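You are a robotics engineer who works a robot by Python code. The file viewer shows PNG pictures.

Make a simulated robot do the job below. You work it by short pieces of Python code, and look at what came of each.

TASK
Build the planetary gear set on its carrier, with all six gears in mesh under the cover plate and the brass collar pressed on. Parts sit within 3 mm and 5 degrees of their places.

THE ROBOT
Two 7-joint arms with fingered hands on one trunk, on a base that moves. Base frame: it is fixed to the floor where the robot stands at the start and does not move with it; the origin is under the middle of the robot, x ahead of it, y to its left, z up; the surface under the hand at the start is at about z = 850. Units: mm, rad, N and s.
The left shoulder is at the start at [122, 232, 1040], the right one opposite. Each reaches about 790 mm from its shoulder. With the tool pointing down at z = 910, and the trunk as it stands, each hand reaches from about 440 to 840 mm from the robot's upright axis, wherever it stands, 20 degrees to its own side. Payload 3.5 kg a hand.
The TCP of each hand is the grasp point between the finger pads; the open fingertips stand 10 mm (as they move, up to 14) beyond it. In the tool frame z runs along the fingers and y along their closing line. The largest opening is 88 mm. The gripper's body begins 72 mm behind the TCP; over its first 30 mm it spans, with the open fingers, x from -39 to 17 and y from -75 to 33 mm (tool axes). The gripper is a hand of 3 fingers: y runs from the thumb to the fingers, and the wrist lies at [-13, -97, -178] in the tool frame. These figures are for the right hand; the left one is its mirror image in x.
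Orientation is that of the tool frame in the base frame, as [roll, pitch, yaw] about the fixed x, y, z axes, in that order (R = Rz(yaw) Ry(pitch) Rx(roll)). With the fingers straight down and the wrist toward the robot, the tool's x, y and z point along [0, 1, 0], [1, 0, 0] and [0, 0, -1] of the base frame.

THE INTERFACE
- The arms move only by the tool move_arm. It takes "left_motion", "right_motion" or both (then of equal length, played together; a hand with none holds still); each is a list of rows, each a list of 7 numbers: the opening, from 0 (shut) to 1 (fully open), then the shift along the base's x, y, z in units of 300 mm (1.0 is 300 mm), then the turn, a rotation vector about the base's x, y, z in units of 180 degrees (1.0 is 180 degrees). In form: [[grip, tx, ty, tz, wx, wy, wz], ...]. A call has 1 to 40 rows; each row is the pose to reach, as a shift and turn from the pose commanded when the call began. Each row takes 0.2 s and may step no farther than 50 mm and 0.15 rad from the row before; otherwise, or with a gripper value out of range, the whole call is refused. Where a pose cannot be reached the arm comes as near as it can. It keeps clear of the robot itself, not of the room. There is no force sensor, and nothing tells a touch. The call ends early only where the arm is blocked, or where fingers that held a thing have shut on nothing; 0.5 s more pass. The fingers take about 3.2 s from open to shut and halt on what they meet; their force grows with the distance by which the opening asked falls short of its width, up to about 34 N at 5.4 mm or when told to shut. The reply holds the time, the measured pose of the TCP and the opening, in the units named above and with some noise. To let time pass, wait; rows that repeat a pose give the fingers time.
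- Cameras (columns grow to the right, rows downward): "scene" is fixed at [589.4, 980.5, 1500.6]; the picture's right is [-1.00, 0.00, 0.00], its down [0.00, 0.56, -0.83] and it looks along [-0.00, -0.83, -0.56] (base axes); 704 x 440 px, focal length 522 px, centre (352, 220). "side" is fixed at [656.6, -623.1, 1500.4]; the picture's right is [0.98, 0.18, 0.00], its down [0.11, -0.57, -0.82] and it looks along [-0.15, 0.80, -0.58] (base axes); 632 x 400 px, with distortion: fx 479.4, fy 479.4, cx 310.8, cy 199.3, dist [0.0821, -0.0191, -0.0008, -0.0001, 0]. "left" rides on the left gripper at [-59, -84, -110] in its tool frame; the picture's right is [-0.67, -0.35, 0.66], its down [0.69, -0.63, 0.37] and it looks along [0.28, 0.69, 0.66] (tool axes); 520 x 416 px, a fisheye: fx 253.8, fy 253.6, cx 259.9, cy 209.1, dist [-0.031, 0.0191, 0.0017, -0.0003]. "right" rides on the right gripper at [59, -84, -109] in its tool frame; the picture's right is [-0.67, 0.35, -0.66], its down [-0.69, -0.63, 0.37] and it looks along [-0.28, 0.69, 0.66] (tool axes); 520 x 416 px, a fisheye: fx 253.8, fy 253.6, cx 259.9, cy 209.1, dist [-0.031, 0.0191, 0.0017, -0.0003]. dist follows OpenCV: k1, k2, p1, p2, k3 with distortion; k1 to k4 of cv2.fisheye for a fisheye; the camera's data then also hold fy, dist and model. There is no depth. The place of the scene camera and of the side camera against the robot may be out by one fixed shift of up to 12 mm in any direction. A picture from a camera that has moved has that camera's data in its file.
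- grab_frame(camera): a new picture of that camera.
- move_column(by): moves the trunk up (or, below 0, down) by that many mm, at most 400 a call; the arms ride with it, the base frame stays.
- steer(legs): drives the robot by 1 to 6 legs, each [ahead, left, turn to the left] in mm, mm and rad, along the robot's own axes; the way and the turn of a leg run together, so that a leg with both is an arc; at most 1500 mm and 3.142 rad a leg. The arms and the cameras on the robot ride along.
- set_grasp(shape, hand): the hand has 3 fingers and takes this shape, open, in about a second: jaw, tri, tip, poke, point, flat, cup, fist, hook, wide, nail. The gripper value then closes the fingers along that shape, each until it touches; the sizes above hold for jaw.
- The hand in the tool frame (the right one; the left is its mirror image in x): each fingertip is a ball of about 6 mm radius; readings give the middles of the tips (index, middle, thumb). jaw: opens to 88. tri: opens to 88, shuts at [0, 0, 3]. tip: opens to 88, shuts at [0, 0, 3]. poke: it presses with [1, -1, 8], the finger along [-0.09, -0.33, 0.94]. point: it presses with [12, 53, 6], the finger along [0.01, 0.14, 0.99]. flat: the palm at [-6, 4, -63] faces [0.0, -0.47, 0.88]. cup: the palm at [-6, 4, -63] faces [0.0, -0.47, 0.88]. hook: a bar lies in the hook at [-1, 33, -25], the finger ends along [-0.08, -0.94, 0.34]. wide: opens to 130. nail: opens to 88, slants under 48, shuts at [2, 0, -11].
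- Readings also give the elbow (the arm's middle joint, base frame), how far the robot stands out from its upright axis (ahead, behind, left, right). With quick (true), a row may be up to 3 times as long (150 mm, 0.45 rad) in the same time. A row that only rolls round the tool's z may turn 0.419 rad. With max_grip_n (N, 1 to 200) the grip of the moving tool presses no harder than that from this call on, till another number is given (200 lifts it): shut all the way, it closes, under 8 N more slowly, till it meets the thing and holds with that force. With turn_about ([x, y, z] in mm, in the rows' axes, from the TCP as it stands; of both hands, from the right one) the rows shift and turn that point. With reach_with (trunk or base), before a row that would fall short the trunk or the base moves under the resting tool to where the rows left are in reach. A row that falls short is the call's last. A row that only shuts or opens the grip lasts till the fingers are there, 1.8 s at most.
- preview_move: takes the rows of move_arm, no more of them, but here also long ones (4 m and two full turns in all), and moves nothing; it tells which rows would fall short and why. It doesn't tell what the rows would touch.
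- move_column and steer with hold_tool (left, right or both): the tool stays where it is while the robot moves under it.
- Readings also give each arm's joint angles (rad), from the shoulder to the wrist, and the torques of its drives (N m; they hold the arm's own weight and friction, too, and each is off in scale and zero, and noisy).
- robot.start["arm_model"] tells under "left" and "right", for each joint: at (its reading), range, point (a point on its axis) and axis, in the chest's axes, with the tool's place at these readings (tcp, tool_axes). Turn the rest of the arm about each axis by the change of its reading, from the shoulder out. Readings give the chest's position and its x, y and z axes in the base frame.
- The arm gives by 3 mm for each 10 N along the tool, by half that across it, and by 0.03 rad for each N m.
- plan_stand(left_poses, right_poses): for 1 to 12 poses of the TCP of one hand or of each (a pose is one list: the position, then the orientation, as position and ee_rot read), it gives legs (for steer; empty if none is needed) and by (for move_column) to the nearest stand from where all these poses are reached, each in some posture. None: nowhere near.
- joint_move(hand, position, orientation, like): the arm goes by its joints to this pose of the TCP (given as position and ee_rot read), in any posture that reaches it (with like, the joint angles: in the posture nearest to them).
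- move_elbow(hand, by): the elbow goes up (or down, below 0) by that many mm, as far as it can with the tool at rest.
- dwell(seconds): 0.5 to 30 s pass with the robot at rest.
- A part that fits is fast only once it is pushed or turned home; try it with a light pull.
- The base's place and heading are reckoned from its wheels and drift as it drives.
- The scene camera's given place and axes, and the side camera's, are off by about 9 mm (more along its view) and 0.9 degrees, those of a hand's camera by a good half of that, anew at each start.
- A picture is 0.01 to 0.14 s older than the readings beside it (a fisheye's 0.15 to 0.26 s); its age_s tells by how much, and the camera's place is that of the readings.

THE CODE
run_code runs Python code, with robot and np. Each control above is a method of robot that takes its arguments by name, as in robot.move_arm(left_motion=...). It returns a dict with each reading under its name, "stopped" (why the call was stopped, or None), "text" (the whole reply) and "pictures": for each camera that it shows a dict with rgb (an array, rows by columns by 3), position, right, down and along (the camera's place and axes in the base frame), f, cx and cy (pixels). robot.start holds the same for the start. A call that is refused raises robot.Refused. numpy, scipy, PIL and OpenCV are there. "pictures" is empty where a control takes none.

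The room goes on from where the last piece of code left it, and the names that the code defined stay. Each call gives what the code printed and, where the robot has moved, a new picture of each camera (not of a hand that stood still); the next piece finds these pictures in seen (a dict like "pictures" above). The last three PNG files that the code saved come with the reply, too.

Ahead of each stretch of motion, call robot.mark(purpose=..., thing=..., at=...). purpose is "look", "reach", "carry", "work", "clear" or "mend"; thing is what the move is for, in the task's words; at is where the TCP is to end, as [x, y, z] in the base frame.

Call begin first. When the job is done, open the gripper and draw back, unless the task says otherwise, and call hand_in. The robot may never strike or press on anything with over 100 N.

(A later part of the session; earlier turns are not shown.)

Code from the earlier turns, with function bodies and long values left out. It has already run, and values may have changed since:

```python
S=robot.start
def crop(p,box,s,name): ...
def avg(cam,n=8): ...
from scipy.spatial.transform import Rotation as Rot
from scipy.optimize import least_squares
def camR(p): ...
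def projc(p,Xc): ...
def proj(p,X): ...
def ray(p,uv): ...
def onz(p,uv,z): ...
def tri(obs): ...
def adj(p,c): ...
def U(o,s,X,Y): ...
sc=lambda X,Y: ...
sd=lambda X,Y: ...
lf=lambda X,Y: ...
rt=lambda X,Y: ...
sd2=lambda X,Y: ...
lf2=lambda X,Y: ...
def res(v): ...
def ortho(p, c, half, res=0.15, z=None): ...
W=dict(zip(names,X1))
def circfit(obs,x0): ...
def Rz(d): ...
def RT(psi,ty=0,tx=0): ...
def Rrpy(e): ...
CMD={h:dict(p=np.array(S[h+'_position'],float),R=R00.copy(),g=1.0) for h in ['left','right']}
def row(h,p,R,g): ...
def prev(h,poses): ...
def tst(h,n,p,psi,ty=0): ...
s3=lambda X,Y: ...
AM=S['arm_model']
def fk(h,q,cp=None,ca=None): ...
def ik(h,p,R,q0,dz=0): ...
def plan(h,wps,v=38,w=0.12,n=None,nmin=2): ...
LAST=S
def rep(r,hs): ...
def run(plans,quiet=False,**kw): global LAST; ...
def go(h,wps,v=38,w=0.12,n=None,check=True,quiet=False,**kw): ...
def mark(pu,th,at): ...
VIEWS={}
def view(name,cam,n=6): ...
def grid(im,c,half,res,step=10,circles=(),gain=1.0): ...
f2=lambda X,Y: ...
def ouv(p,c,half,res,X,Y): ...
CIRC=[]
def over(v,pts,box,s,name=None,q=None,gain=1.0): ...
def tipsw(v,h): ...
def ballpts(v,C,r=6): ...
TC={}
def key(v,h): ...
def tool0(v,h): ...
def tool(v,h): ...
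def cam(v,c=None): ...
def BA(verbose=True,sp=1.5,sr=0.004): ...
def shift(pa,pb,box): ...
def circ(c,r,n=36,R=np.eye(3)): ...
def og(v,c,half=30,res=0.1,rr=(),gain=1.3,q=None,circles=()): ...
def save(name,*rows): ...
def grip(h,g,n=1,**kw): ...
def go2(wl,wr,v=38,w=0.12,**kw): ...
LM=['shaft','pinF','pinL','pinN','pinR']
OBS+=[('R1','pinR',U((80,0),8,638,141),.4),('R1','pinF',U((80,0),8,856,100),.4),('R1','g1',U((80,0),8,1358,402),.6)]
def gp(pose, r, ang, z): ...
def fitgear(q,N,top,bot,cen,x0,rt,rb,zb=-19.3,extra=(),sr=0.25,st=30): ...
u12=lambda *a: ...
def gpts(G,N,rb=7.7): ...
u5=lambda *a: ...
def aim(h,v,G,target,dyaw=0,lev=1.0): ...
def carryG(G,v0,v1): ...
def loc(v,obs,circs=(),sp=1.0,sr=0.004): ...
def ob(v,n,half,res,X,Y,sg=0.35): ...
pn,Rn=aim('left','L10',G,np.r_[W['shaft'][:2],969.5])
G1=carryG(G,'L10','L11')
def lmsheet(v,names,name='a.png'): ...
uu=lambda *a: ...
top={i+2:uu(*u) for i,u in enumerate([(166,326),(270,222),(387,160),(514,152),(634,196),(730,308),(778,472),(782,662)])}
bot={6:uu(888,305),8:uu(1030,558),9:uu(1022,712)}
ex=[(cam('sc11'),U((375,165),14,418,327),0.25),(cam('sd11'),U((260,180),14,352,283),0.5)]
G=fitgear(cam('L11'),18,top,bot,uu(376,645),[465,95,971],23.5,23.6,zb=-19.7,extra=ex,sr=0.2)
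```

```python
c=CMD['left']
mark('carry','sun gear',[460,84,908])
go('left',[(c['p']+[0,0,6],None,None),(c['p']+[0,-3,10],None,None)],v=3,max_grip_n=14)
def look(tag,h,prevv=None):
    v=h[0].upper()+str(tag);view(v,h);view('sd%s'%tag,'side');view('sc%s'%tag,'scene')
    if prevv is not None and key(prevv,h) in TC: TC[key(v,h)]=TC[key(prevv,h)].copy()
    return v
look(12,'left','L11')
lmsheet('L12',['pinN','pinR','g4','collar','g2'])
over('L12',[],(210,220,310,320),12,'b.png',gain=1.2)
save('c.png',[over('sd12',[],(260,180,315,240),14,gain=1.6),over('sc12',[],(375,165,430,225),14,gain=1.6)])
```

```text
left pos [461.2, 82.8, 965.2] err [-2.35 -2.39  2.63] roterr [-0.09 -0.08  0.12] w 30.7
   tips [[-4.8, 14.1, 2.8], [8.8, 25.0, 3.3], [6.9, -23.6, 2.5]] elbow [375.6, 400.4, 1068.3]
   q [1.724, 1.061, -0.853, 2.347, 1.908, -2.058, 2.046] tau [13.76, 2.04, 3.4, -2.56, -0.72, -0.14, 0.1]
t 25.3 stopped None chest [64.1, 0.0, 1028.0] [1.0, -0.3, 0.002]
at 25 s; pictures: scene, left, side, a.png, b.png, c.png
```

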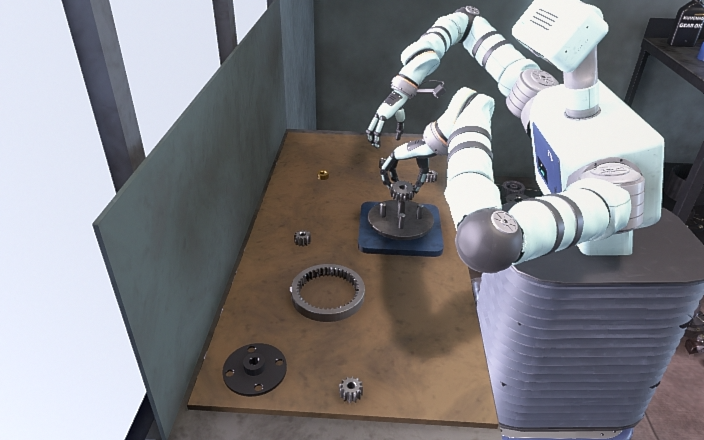

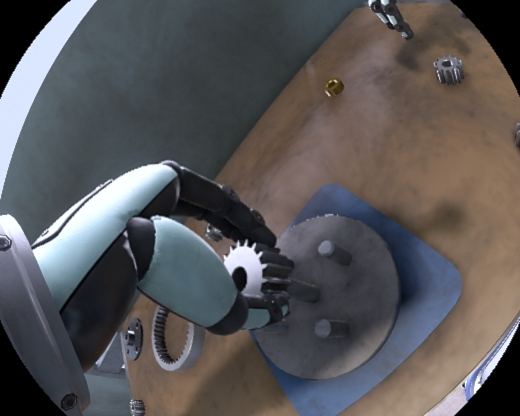

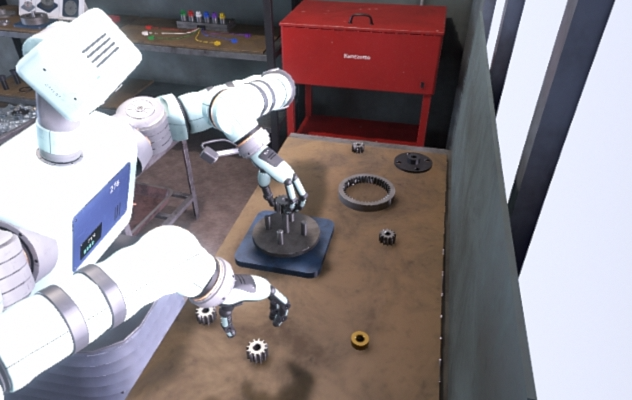

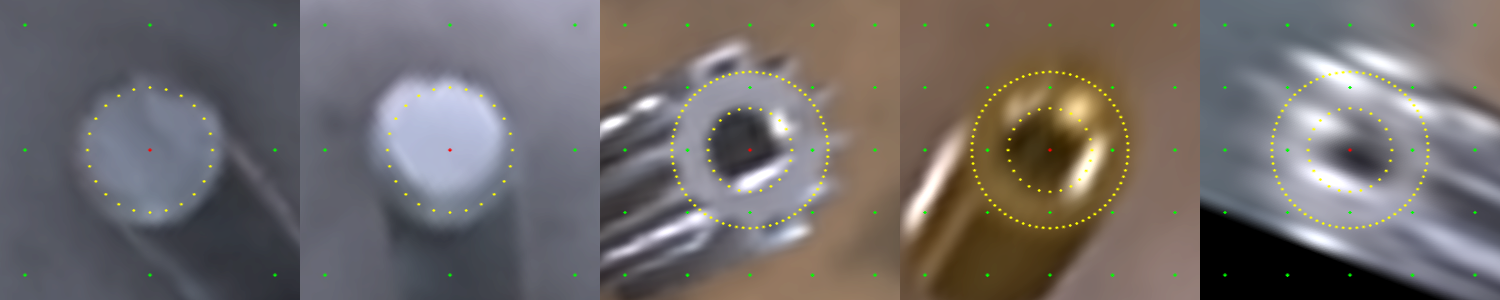

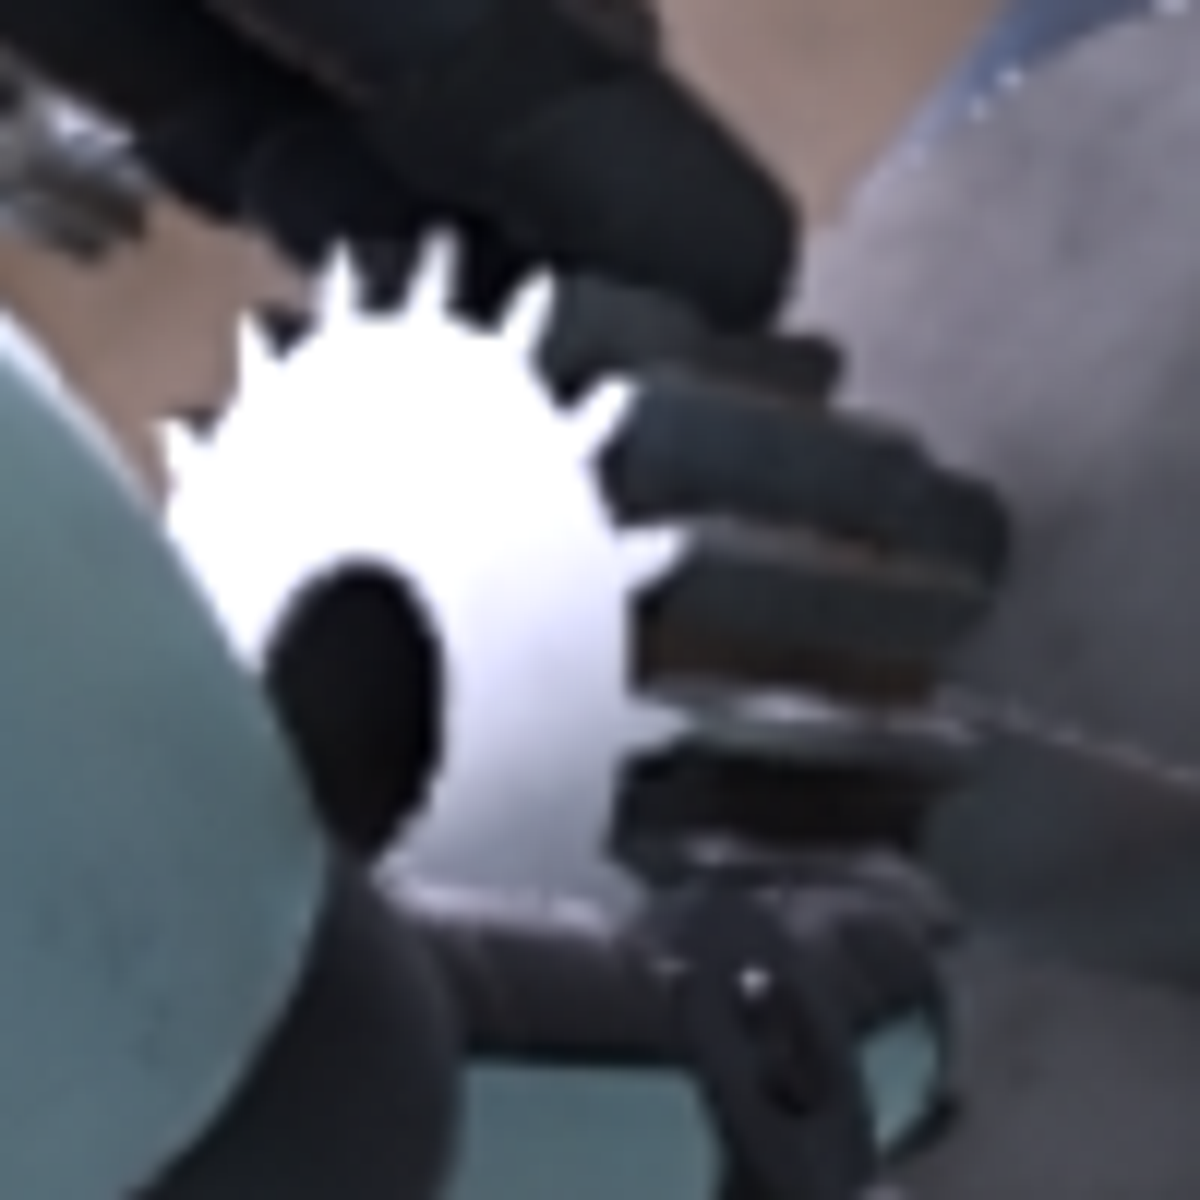

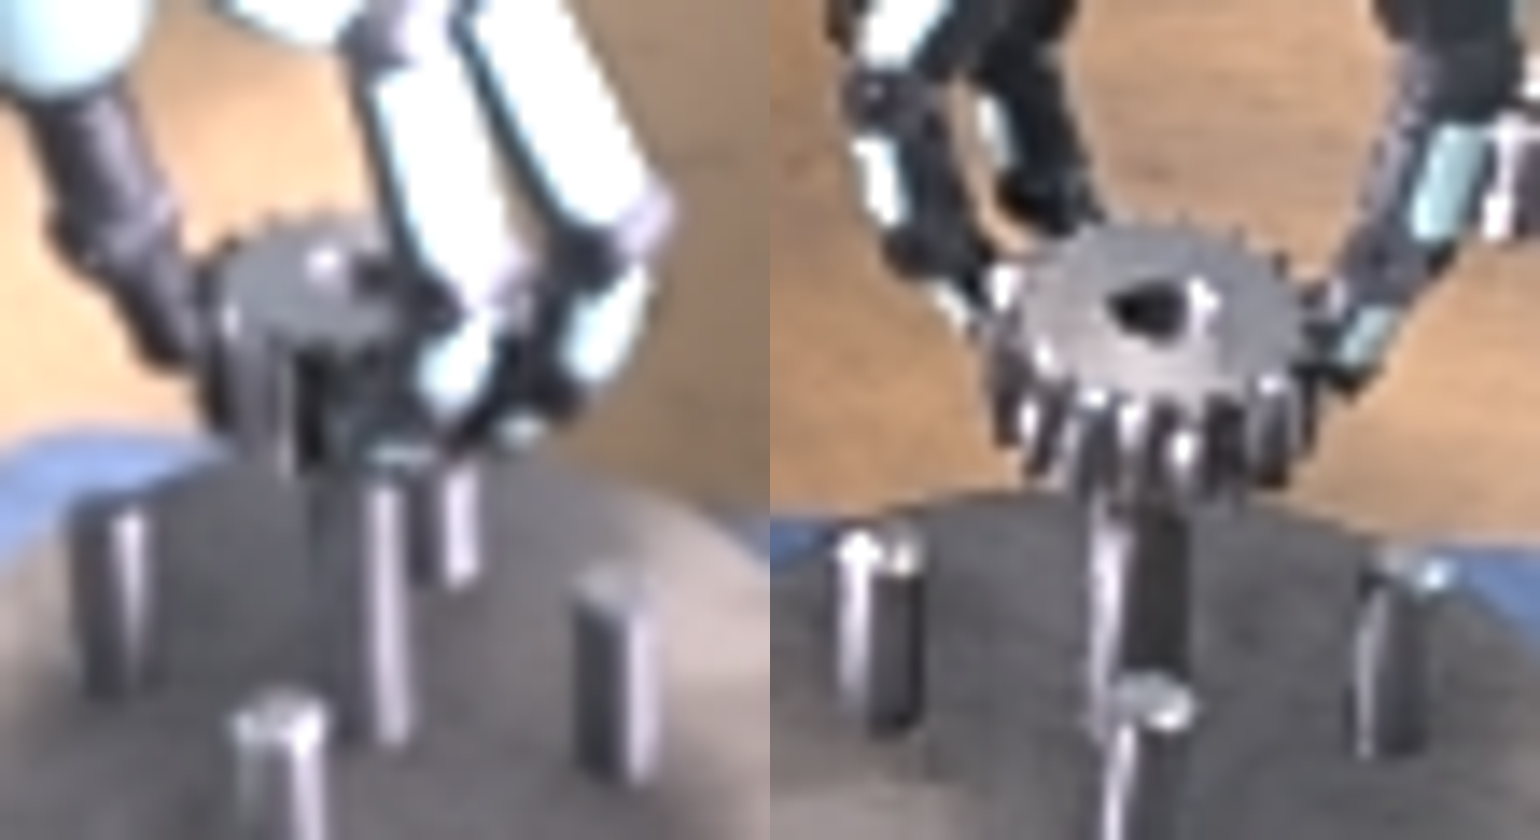

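```python
loc('L12',[ob('L12','pinN',12,.08,144,142),ob('L12','pinR',12,.08,143,135),ob('L12','g4',24,.16,147,147),ob('L12','collar',24,.16,153,145,.5),ob('L12','g2',24,.16,150,150,.8)],sp=1.5)
uu=lambda *a:U((210,220),12,*a)
top={i+2:uu(*u) for i,u in enumerate([(163,422),(245,312),(343,237),(449,227),(552,265),(640,376),(694,532),(695,718)])}
bot={6:uu(843,352),7:uu(922,445),9:uu(975,755),10:uu(960,930)}
ex=[(cam('sc12'),U((375,165),14,391,310),0.25),(cam('sd12'),U((260,180),14,372,277),0.6)]
G=fitgear(cam('L12'),18,top,bot,uu(348,717),[465,95,971],23.5,23.6,zb=-19.7,extra=ex,sr=0.2)
print('bottom centre',gp(G,0,0,-20),W['shaft'])
P,R=tool('L12','left');print(R.T@(gp(G,0,0,-10)-P))
pn,Rn=aim('left','L12',G,np.r_[W['shaft'][:2],969.5]);print(pn,Rn)
```

```text
loc L12 [ 0.46  0.04 -0.16 -0.03  0.01  0.07] cost 1.9 sd [0.29 0.22 0.47]
fit [465.87 100.24 971.35  -7.06  -0.82  38.06  23.77  23.53 -19.37] cost 10.0 sd [0.31 0.17 0.3  0.59 0.49 0.35 0.15 0.16 0.24]
bottom centre [466.16  97.78 951.5 ] [464.91  96.01 947.81]
[16.76 -0.01  3.54]
[462.49  81.87 958.69] [[ 0.25  0.97  0.03]
 [ 0.96 -0.26  0.11]
 [ 0.11  0.01 -0.99]]
at 25 s; pictures: none, as the robot has not moved
```

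```python
pn,Rn=aim('left','L12',G,np.r_[W['shaft'][:2]+[0,-0.6],969.8])
pl=plan('left',[(pn,Rn,None)],n=3)+[(pn-[0,0,d],Rn,0.0) for d in (2.5,5,6.5)]
r=run({'left':pl})
look(13,'left','L12')
G1=carryG(G,'L12','L13');print(G1)
lmsheet('L13',['pinN','pinR','g4','collar','g2'])
over('L13',gpts(G1,18),(210,220,310,320),12,'b.png',gain=1.2)
save('c.png',[over('sd13',[],(260,180,315,240),14,gain=1.6),over('sc13',[],(375,165,430,225),14,gain=1.6)])
```

```text
left pos [460.8, 79.8, 955.2] err [-1.69 -1.47  2.71] roterr [0.05 0.11 0.1 ] w 30.7
   tips [[-6.0, 14.0, 2.3], [8.6, 25.5, 3.3], [7.9, -24.3, 2.1]] elbow [380.9, 377.6, 1083.3]
   q [1.82, 1.009, -0.981, 2.313, 1.969, -2.143, 2.094] tau [13.92, 2.12, 3.47, -2.5, -0.81, -0.23, 0.09]
t 26.8 stopped None chest [63.8, -0.2, 1028.0] [1.0, -0.3, 0.002]
[464.7   96.14 962.57   0.01   0.28  38.2   23.77  23.53 -19.37]
at 27 s; pictures: scene, left, side, a.png, b.png, c.png
```

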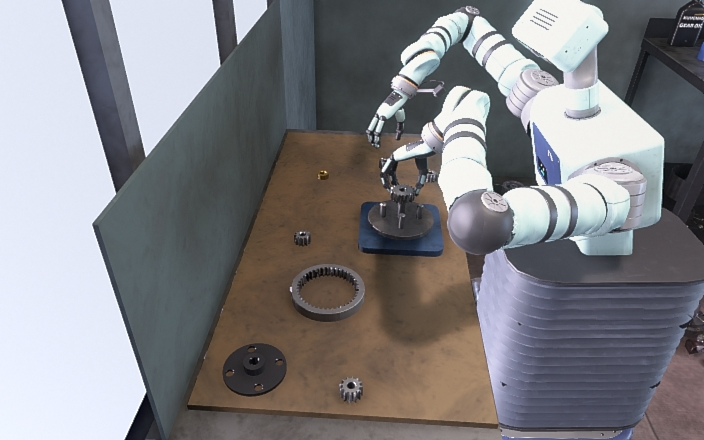

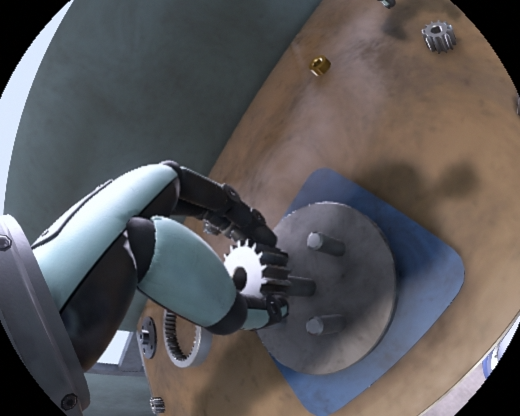

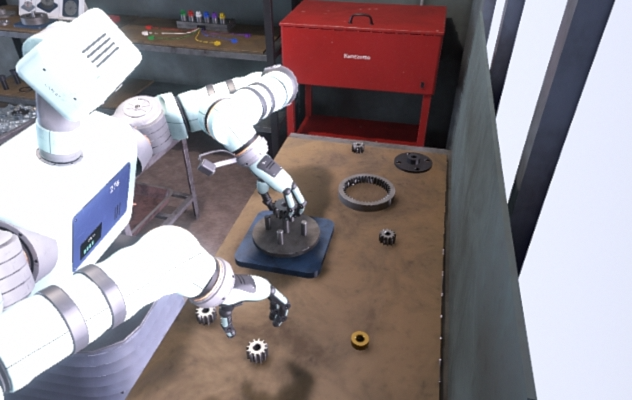

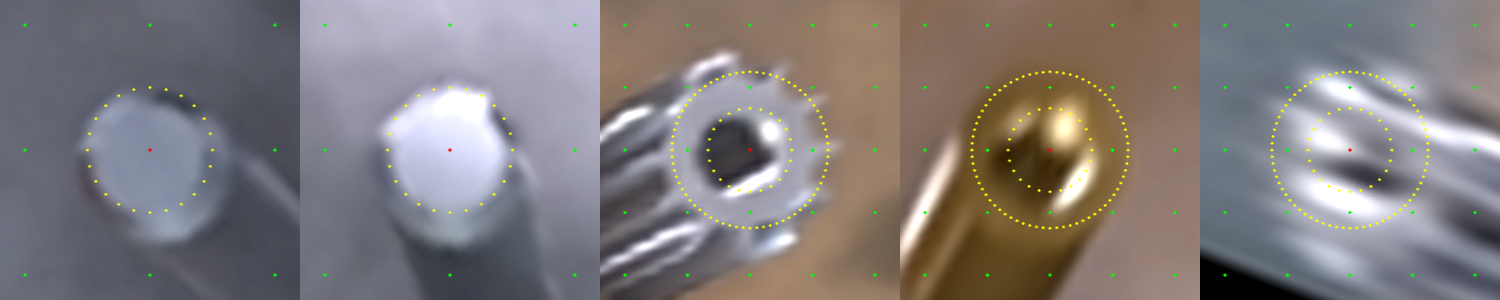

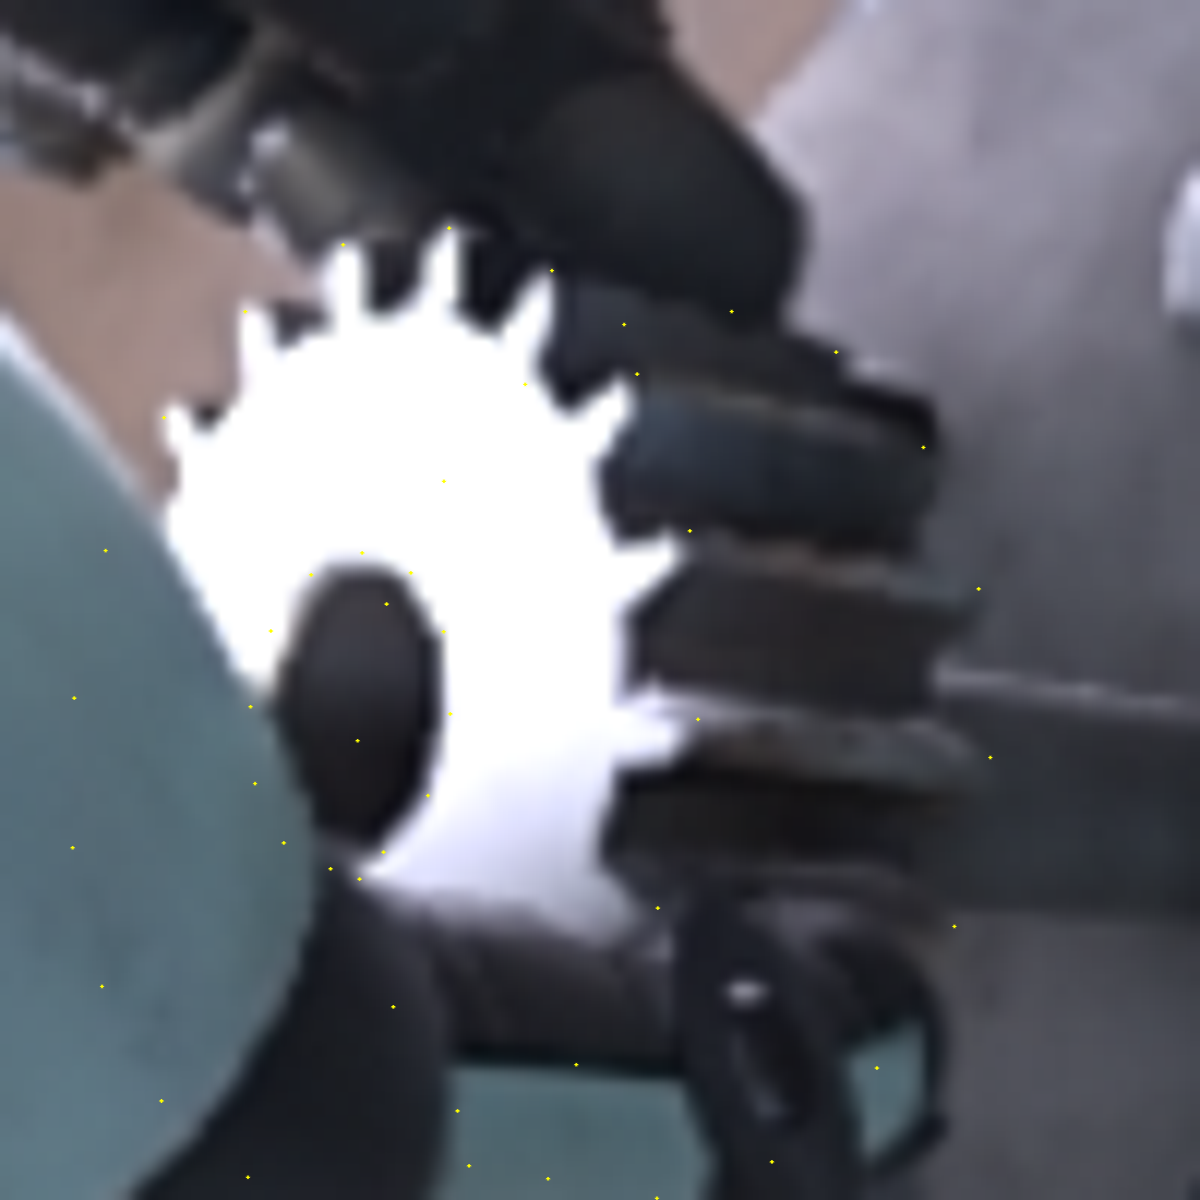

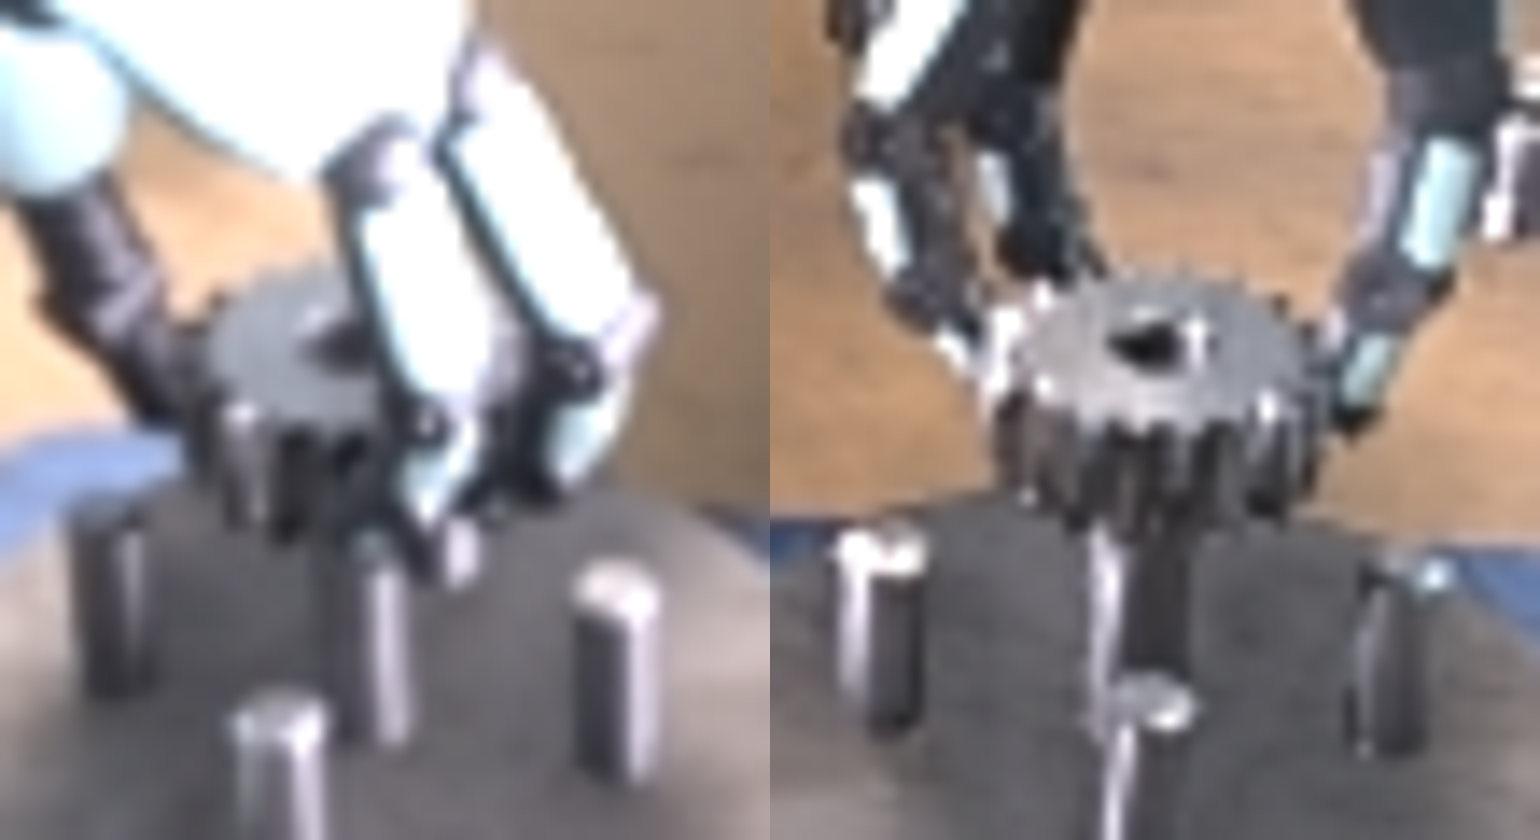

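```python
def about(h,C,dyaw=0,d=(0,0,0),c=None):
    c=CMD[h] if c is None else c;C=np.array(C,float);D=Rz(dyaw);return C+D@(c['p']-C)+np.array(d,float),D@c['R']
P,R=tool('L13','left');off=P-CMD['left']['p']
pn,Rn=about('left',G1[:3]-off,6,(0,0,-25))
go('left',[(pn,Rn,None)],v=6)
mark('clear','sun gear',pn+[0,0,60])
grip('left',0.54)
look(14,'left','L13')
over('L14',[W[n] for n in LM],(210,190,390,370),6,'b.png',gain=1.3)
save('c.png',[over('sd14',[],(255,190,315,255),12,gain=1.6),over('sc14',[],(372,175,432,240),12,gain=1.6)])
```

```text
left pos [462.6, 79.6, 929.9] err [-1.61 -1.4   2.41] roterr [ 0.16 -0.19  0.03] w 30.8
   tips [[-6.0, 14.0, 2.3], [8.7, 25.7, 2.5], [7.8, -22.7, 1.5]] elbow [387.8, 374.0, 1082.7]
   q [1.831, 0.983, -1.086, 2.323, 1.922, -2.168, 2.248] tau [12.63, 2.61, 3.18, -2.1, -0.8, -0.47, 0.0]
t 28.5 stopped None chest [63.2, -1.6, 1028.3] [1.0, -0.3, 0.002]
left pos [462.6, 81.0, 929.7] err [-1.61  0.    2.21] roterr [ 0.24 -0.03 -0.06] w 48.8
   tips [[-4.9, 28.8, 2.6], [8.9, 30.1, 3.0], [-1.0, -32.8, 3.6]] elbow [387.8, 374.0, 1082.7]
   q [1.833, 0.983, -1.086, 2.321, 1.923, -2.168, 2.246] tau [12.34, 2.14, 3.29, -2.1, -0.52, -0.08, 0.04]
t 29.9 stopped None chest [64.2, -0.6, 1028.2] [1.0, -0.3, 0.002]
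at 30 s; pictures: scene, left, side, b.png, c.png
```

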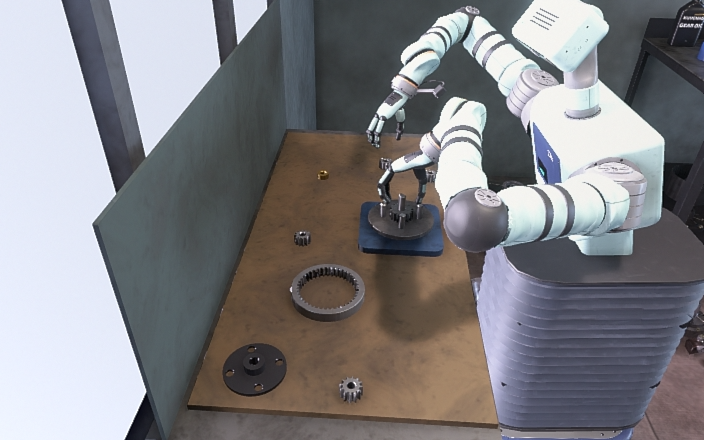

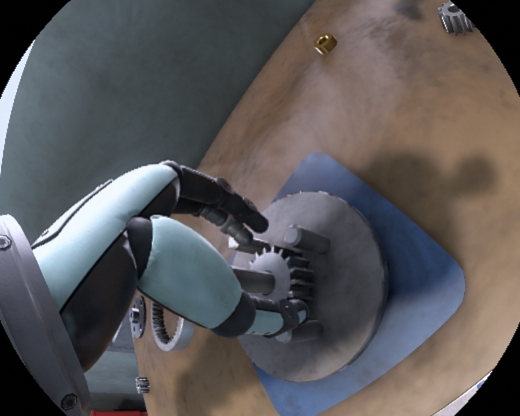

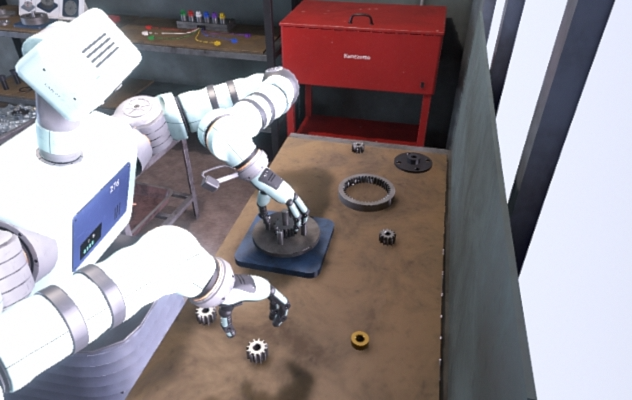

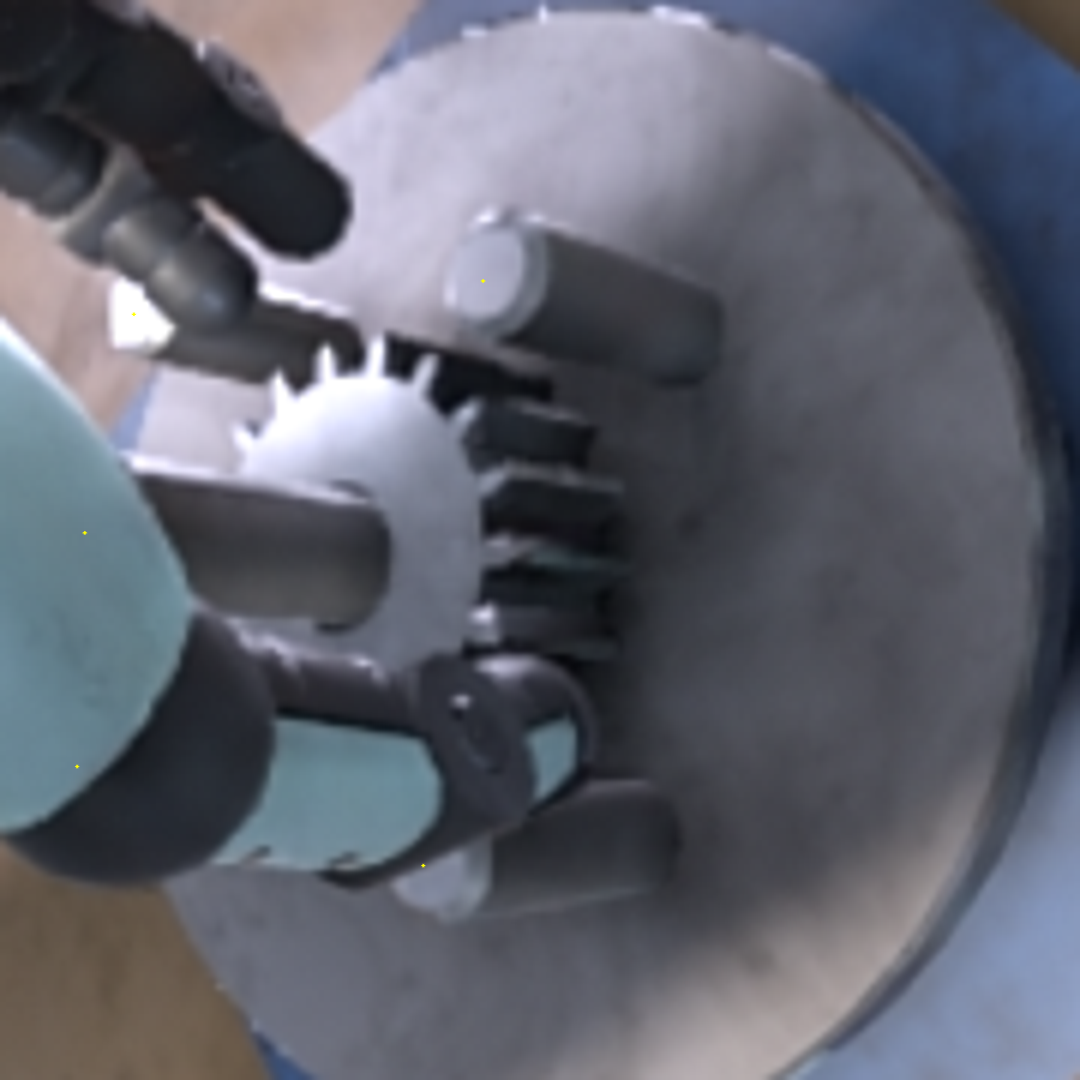

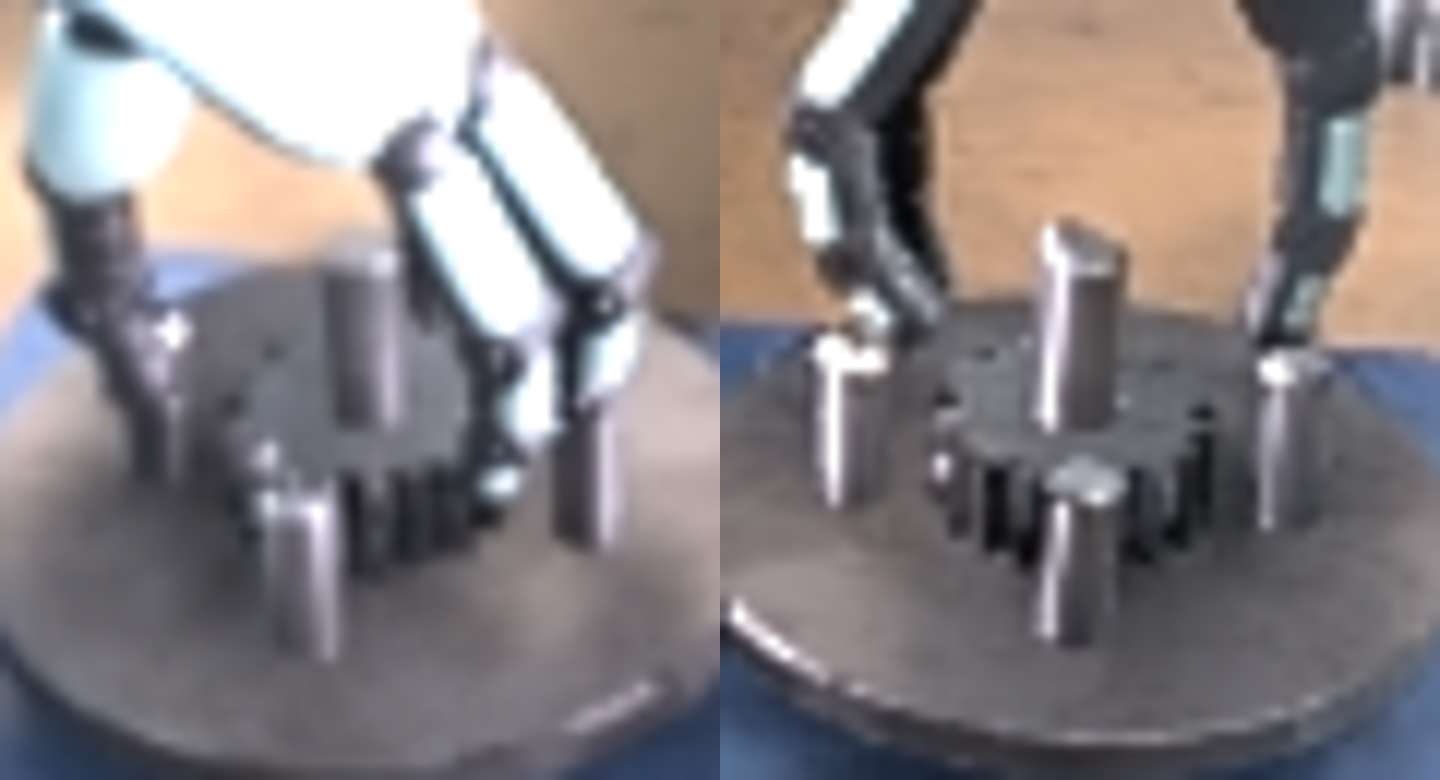

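```python
def ikel(h,p,R,q0,ez,dz=0):
    rg=np.array(AM[h]['range']); cp=np.array(S['chest position'])+[0,0,dz]
    def r(q):
        P,Rt,_,pts=fk(h,q,cp); return np.r_[(P-p),300*Rot.from_matrix(Rt@R.T).as_rotvec(),1*(q-q0),0.1*(pts[3,2]-ez)]
    s=least_squares(r,np.clip(q0,rg[:,0]+.03,rg[:,1]-.03),bounds=(rg[:,0]+.02,rg[:,1]-.02))
    return s.x,round(np.linalg.norm(s.fun[:6]),1),fk(h,s.x,cp)[3][3]
ql=np.array(LAST['left_joint angles']);qr_=np.array(LAST['right_joint angles'])
for n,psi in [('pinN',-60),('pinN',-80),('pinF',-70)]:
    for ez in [980,1050,1120]: print('L',n,psi,ez,*ikel('left',np.r_[W[n][:2],910],RT(psi),ql,ez))
for n,psi in [('pinN',60),('pinN',75),('pinF',65)]:
    for ez in [980,1050,1120]: print('R',n,psi,ez,*ikel('right',np.r_[W[n][:2],910],RT(psi),qr_,ez))
for n,psi in [('pinN',60),('pinN',75),('pinF',65)]: print(n,psi,prev('right',[(np.r_[W[n][:2],990],RT(psi)),(np.r_[W[n][:2],910],RT(psi))]).split('\n')[0])
for psi,ty in [(-35,0),(-5,0),(25,0),(55,0),(25,10),(55,10),(55,-10),(-35,-10)]: print('g3',psi,ty,prev('right',[(np.r_[W['g3'][:2],930],RT(psi,ty)),(np.r_[W['g3'][:2],876],RT(psi,ty))]).split('\n')[0])
```

```text
L pinN -60 980 [ 1.26  1.11 -0.56  2.34  1.92 -1.61  0.87] 0.0 [330.37 447.95 979.82]
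L pinN -60 1050 [ 1.5   1.3  -0.89  2.35  1.86 -1.28  0.77] 0.0 [ 317.81  463.93 1049.6 ]
L pinN -60 1120 [ 1.91  1.41 -1.38  2.37  1.82 -0.97  0.68] 0.0 [ 303.37  460.65 1118.93]
L pinN -80 980 [ 1.26  1.11 -0.57  2.22  2.13 -1.56  0.4 ] 0.0 [332.28 445.99 979.58]
L pinN -80 1050 [ 1.52  1.29 -0.92  2.23  2.13 -1.23  0.23] 0.0 [ 320.68  461.48 1049.28]
L pinN -80 1120 [ 1.92  1.39 -1.42  2.24  2.18 -0.94  0.05] 0.0 [ 307.85  457.22 1118.43]
L pinF -70 980 [ 1.34  1.02 -0.64  1.99  2.02 -1.57  0.42] 0.0 [353.18 422.71 979.66]
L pinF -70 1050 [ 1.59  1.2  -1.01  2.    2.06 -1.24  0.28] 0.0 [ 344.01  438.83 1049.27]
L pinF -70 1120 [ 1.95  1.28 -1.48  2.01  2.14 -0.93  0.11] 0.0 [ 333.2   433.71 1118.42]
R pinN 60 980 [ 1.63  0.5  -0.91  2.   -2.56  1.73 -2.98] 0.1 [ 420.35 -259.26  986.65]
R pinN 60 1050 [ 1.83  0.62 -1.13  2.01 -2.33  1.44 -2.76] 0.0 [ 421.94 -275.13 1050.66]
R pinN 60 1120 [ 2.07  0.7  -1.39  2.01 -2.13  1.13 -2.57] 0.0 [ 410.51 -276.78 1120.14]
R pinN 75 980 [ 1.92  0.69 -1.25  1.96 -2.01  1.15 -2.98] 3.6 [ 417.3  -286.21 1080.25]
R pinN 75 1050 [ 1.95  0.7  -1.28  1.95 -1.98  1.12 -2.98] 1.5 [ 416.1  -286.09 1088.06]
R pinN 75 1120 [ 2.06  0.72 -1.41  1.95 -1.86  0.97 -2.94] 0.0 [ 409.3  -284.1  1120.06]
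R pinF 65 980 [ 1.96  0.69 -1.34  1.75 -1.97  1.09 -2.98] 4.4 [ 416.32 -282.01 1090.89]
R pinF 65 1050 [ 2.    0.69 -1.38  1.75 -1.92  1.05 -2.98] 2.3 [ 414.71 -280.91 1100.14]
R pinF 65 1120 [ 2.07  0.7  -1.47  1.74 -1.82  0.96 -2.97] 0.0 [ 410.37 -277.91 1119.99]
pinN 60 right hand would fall short: row 1, 2 (row 1: the arm would meet the other arm; short by 28.0 mm and 0.035 rad; the last pose is in reach with the trunk moved by 50.0 mm; with reach_with the robot looks for a place from which the rows are in reach)
pinN 75 right hand would fall short: row 1, 2 (row 1: the arm would meet the other arm; short by 25.0 mm and 0.07 rad; another posture of the arm reaches the last pose; with reach_with the robot looks for a place from which the rows are in reach)
pinF 65 right hand would fall short: row 1 (row 1: joint 7 at its end (1 is at the shoulder); short by 25.0 mm and 0.052 rad; another posture of the arm reaches the last pose; with reach_with the robot looks for a place from which the rows are in reach)
g3 -35 0 right hand would fall short: row 1, 2 (row 1: joint 4, 5 at its end (1 is at the shoulder); short by 62.0 mm and 0.611 rad; the last pose is in reach with the trunk moved by 50.0 mm; with reach_with the robot looks for a place from which the rows are in reach)
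g3 -5 0 right hand would fall short: row 1, 2 (row 1: joint 4 at its end (1 is at the shoulder); short by 68.0 mm and 0.384 rad; the last pose is in reach with the trunk moved by -100.0 mm; with reach_with the robot looks for a place from which the rows are in reach)
g3 25 0 right hand would fall short: row 1, 2 (row 1: joint 4 at its end (1 is at the shoulder); short by 58.0 mm and 0.07 rad; the last pose is in reach with the trunk moved by 50.0 mm; with reach_with the robot looks for a place from which the rows are in reach)
g3 55 0 right hand would fall short: row 1, 2 (row 1: joint 4 at its end (1 is at the shoulder); short by 29.0 mm and 0.087 rad; another posture of the arm reaches the last pose; with reach_with the robot looks for a place from which the rows are in reach)
g3 25 10 right hand would fall short: row 1, 2 (row 1: joint 4 at its end (1 is at the shoulder); short by 48.0 mm and 0.105 rad; the last pose is in reach with the trunk moved by 50.0 mm; with reach_with the robot looks for a place from which the rows are in reach)
g3 55 10 every row is in reach
g3 55 -10 right hand would fall short: row 1, 2 (row 1: joint 4 at its end (1 is at the shoulder); short by 48.0 mm and 0.14 rad; the last pose is in reach with the trunk moved by 50.0 mm; with reach_with the robot looks for a place from which the rows are in reach)
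g3 -35 -10 every row is in reach
at 30 s; pictures: scene, side
```

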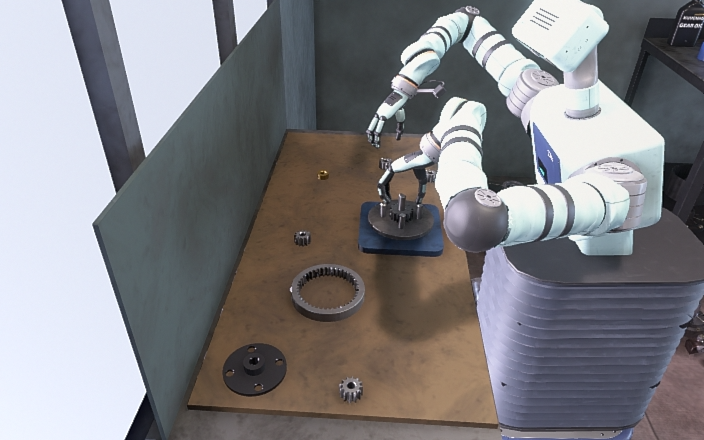

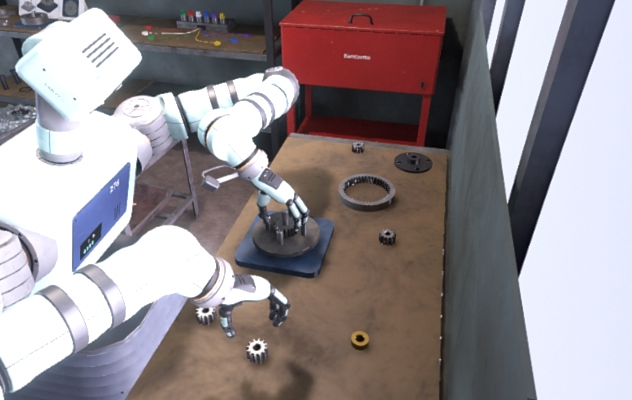

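```python
P,R=tool('R1','right');offR=P-CMD['right']['p'];print(offR)
Rg=RT(18.5);tr=np.r_[W['g4'][:2],873.5]-Rg@[-1,-0.5,3.3]-offR
c=CMD['left']['p']
mark('reach','planet gears',tr)
r=go2([(c+[0,0,50],None,0.57),([515,290,1005],RT(0),0.6),(np.r_[W['g2'][:2]+[2,1],925],RT(10),0.6)],[(tr+[0,0,35],Rg,None),(tr,Rg,None)],v=32)
look(15,'left');view('R15','right');TC[key('R15','right')]=TC[key('R1','right')].copy()
save('a.png',[og('R15',W['g4'],24,.1,rr=(6.7,12.5)),og('R15',W['g3'],24,.1,rr=(6.7,12.5),gain=1),og('R15',W['collar'],24,.1,rr=(7,15))],
 [og('L15',W['g2'],24,.1,rr=(6.7,12.5)),og('L15',W['cover'],24,.1,rr=(7.7,16),gain=2),og('L15',W['ring'],72,.3,rr=(64.3,))])
```

```text
[-0.13 -2.18  1.29]
left pos [568.2, 504.2, 927.1] err [-0.77 -2.    2.1 ] roterr [ 0.04  0.1  -0.08] w 52.4
   tips [[-4.4, 32.3, 3.6], [9.4, 30.9, 3.2], [-0.7, -33.0, 3.0]] elbow [180.4, 525.9, 1089.6]
   q [0.883, 1.798, -0.506, 1.616, 1.866, -1.19, 0.757] tau [7.9, 7.59, 3.95, -1.66, 0.01, 0.28, 0.09]
right pos [479.1, -173.1, 875.4] err [-1.37 -3.75 -0.11] roterr [ 0.01  0.16 -0.04] w 53.4
   tips [[5.1, 31.8, 4.3], [-8.8, 32.7, 3.5], [-0.2, -33.2, 2.6]] elbow [286.7, -472.5, 1120.6]
   q [1.937, 1.494, -1.569, 2.4, -2.363, 1.19, -2.25] tau [9.36, 2.07, 4.77, -0.6, -0.09, -0.27, -0.15]
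t 35.1 stopped None chest [62.2, 1.1, 1029.7] [1.0, -0.3, 0.002]
at 35 s; pictures: scene, right, left, side, a.png
```

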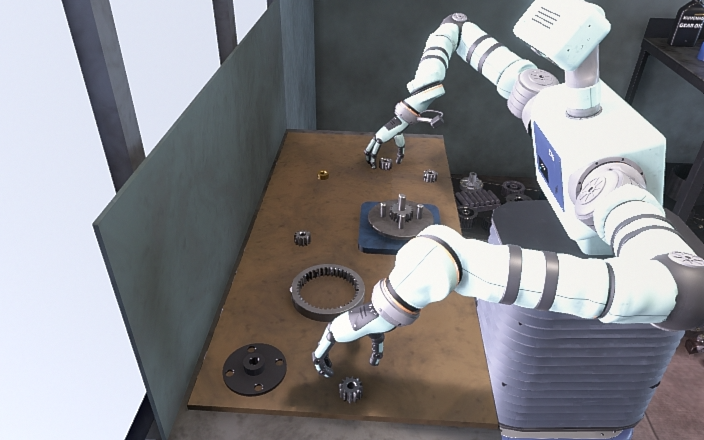

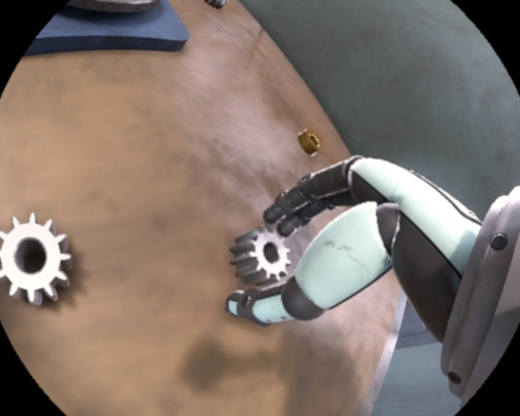

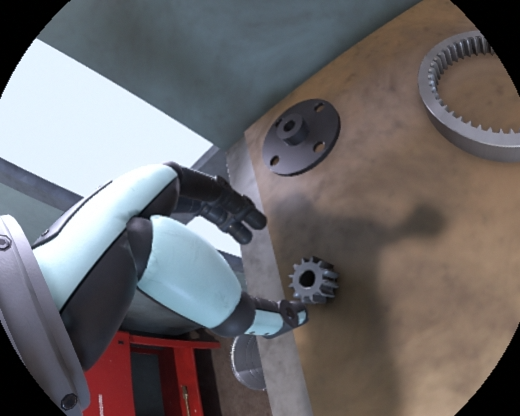

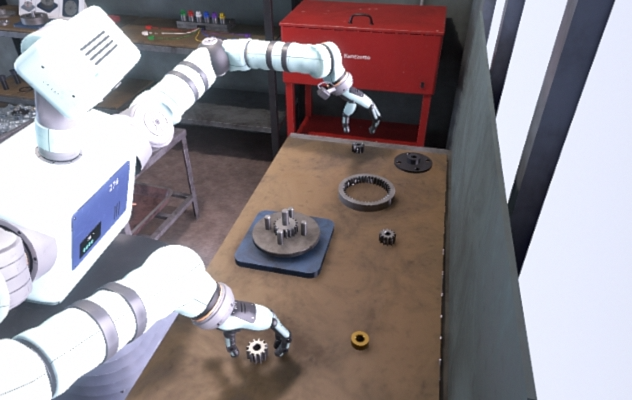

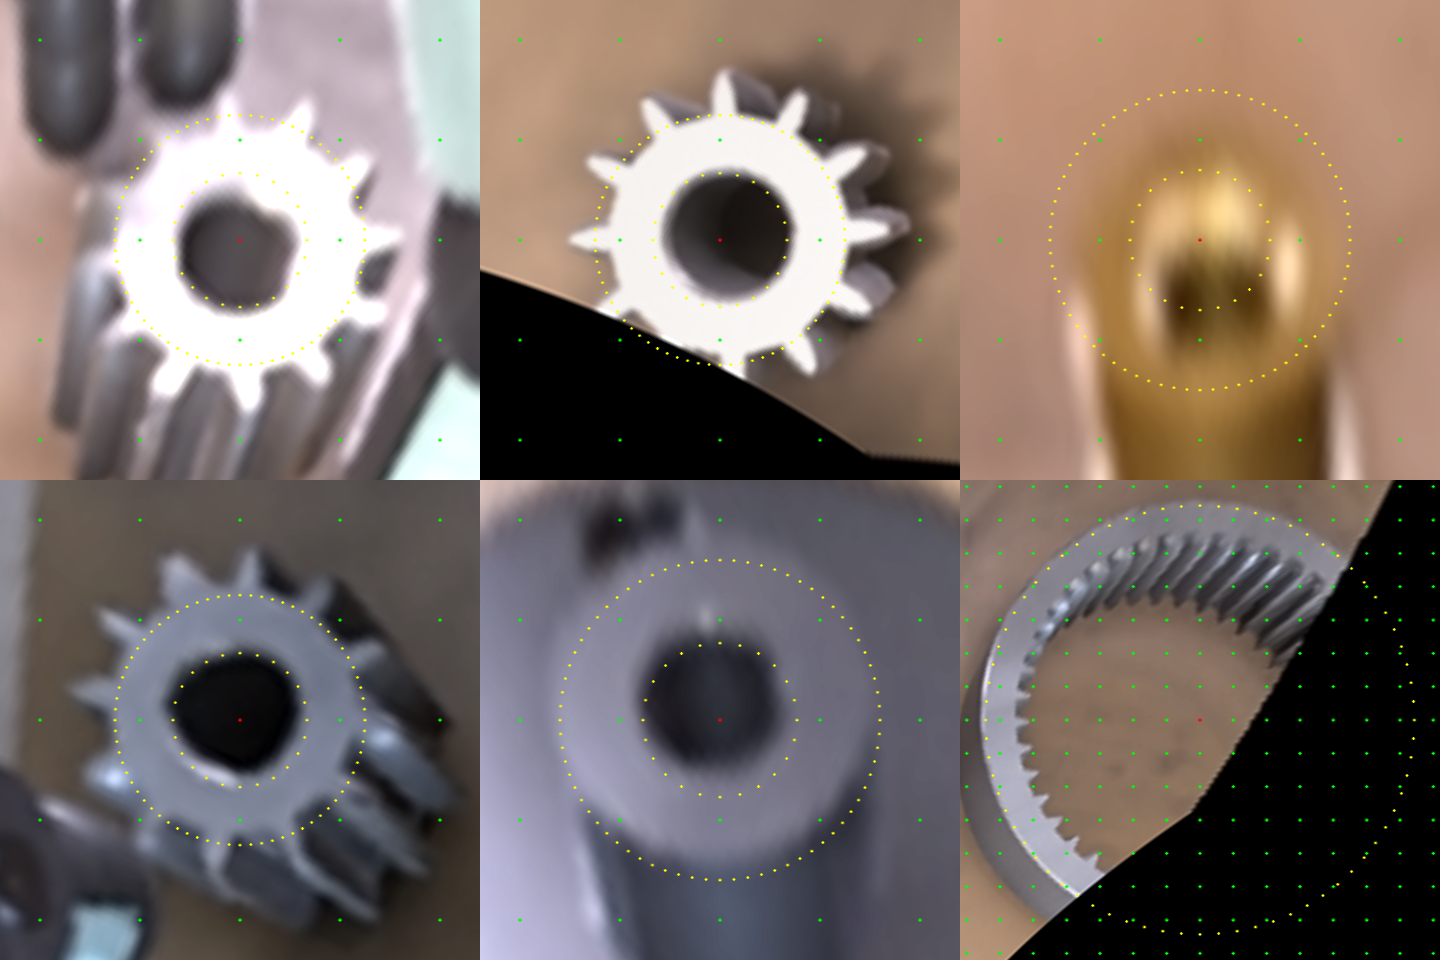

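```python
def addob(v,n,half,res,X,Y,sg=0.35): return (v,n,ouv(cam(v),W[n],half,res,X,Y),sg)
new=[addob('R15','g4',24,.1,239,247,.3),addob('R15','g3',24,.1,249,233,.4),addob('R15','collar',24,.1,255,275,.6),addob('L15','g2',24,.1,233,232,.3),addob('L15','cover',24,.1,232,215,.4)]
for u in [(238,21),(100,68),(22,240),(105,408),(375,72)]: CIRC.append(('L15','ring',ouv(cam('L15'),W['ring'],72,0.3,*u),0.5))
OBS+=new
save('a.png',[over('sd15',ballpts('sd15',tipsw('R15','right')),(215,315,305,375),9,gain=1.4),over('sc15',ballpts('sc15',tipsw('R15','right')),(355,125,425,185),9,gain=1.6)])
BA(sp=0.8)
P,R=tool('R15','right');print('g4 mid in tool',R.T@(W['g4']-[0,0,10]-P))
over('R15',ballpts('R15',tipsw('R15','right')),(200,180,340,335),6,'b.png')
for v in ['right0','R1','R15','L9','L12','L15']:
    h=VIEWS[v]['cam'];P,R=tool0(v,h);print(v,R.T@(VIEWS[v]['position']-P))
```

```text
chi2 119.47278953721344 183
scene [10.   -1.16 -8.49 -0.43  0.66 -0.91] +- [2.45 2.35 2.33 0.12 0.13 0.13]
side [-2.53  4.27 -5.78  0.09 -0.25  0.39] +- [2.51 1.99 2.   0.11 0.15 0.13]
left [-0.31 -3.81  8.51 -0.45  0.02 -0.  ] +- [0.62 0.6  0.73 0.14 0.15 0.13]
right [-4.47  1.22  0.03 -0.02 -0.17  0.01] +- [0.79 0.72 1.05 0.16 0.18 0.16]
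(0.0, 'left') [ 0.81  0.62  0.08  0.15  0.02 -0.05]
(0.0, 'right') [ 0.24 -0.18  1.33  0.1  -0.1  -0.01]
(4.0, 'left') [ 0.01 -0.11 -0.89 -0.03  0.03  0.16]
(5.5, 'left') [-0.4  -1.27  0.22 -0.   -0.04  0.14]
(20.0, 'left') [-0.72  0.6  -0.34 -0.04  0.01 -0.02]
(20.0, 'right') [ 0.6   0.15 -0.76 -0.14 -0.04  0.01]
(35.1, 'left') [-0.38 -0.28 -0.1  -0.05  0.17 -0.03]
(35.1, 'right') [-0.04  0.48  0.41  0.03  0.    0.01]
car [464.65  96.26 896.17] 67.67455165268498
collar [ 635.12 -120.98  874.57] 
cover [712.77 463.23 883.1 ] 
g1 [664.47 142.56 882.9 ] 
g2 [567.03 505.73 882.86] 
g3 [ 374.28 -115.49  882.86] 
g4 [ 479.83 -172.77  882.87] 
pinF [502.08  94.04 926.75] 
pinL [466.88 133.67 926.75] 
pinN [427.25  98.48 926.75] 
pinR [462.44  58.85 926.75] 
ring [607.74 298.06 882.86] 64.48380787550475
shaft [464.67  96.25 947.81] 
sun [743.05 210.84 882.99] 
[]
g4 mid in tool [-0.39  0.7   2.94]
right0 [  58.49  -84.65 -108.48]
R1 [  60.28  -83.9  -109.32]
R15 [  59.69  -83.08 -109.33]
L9 [ -58.87  -83.1  -111.  ]
L12 [ -58.21  -84.09 -110.14]
L15 [ -58.96  -83.2  -111.43]
at 35 s; pictures: a.png, b.png
```

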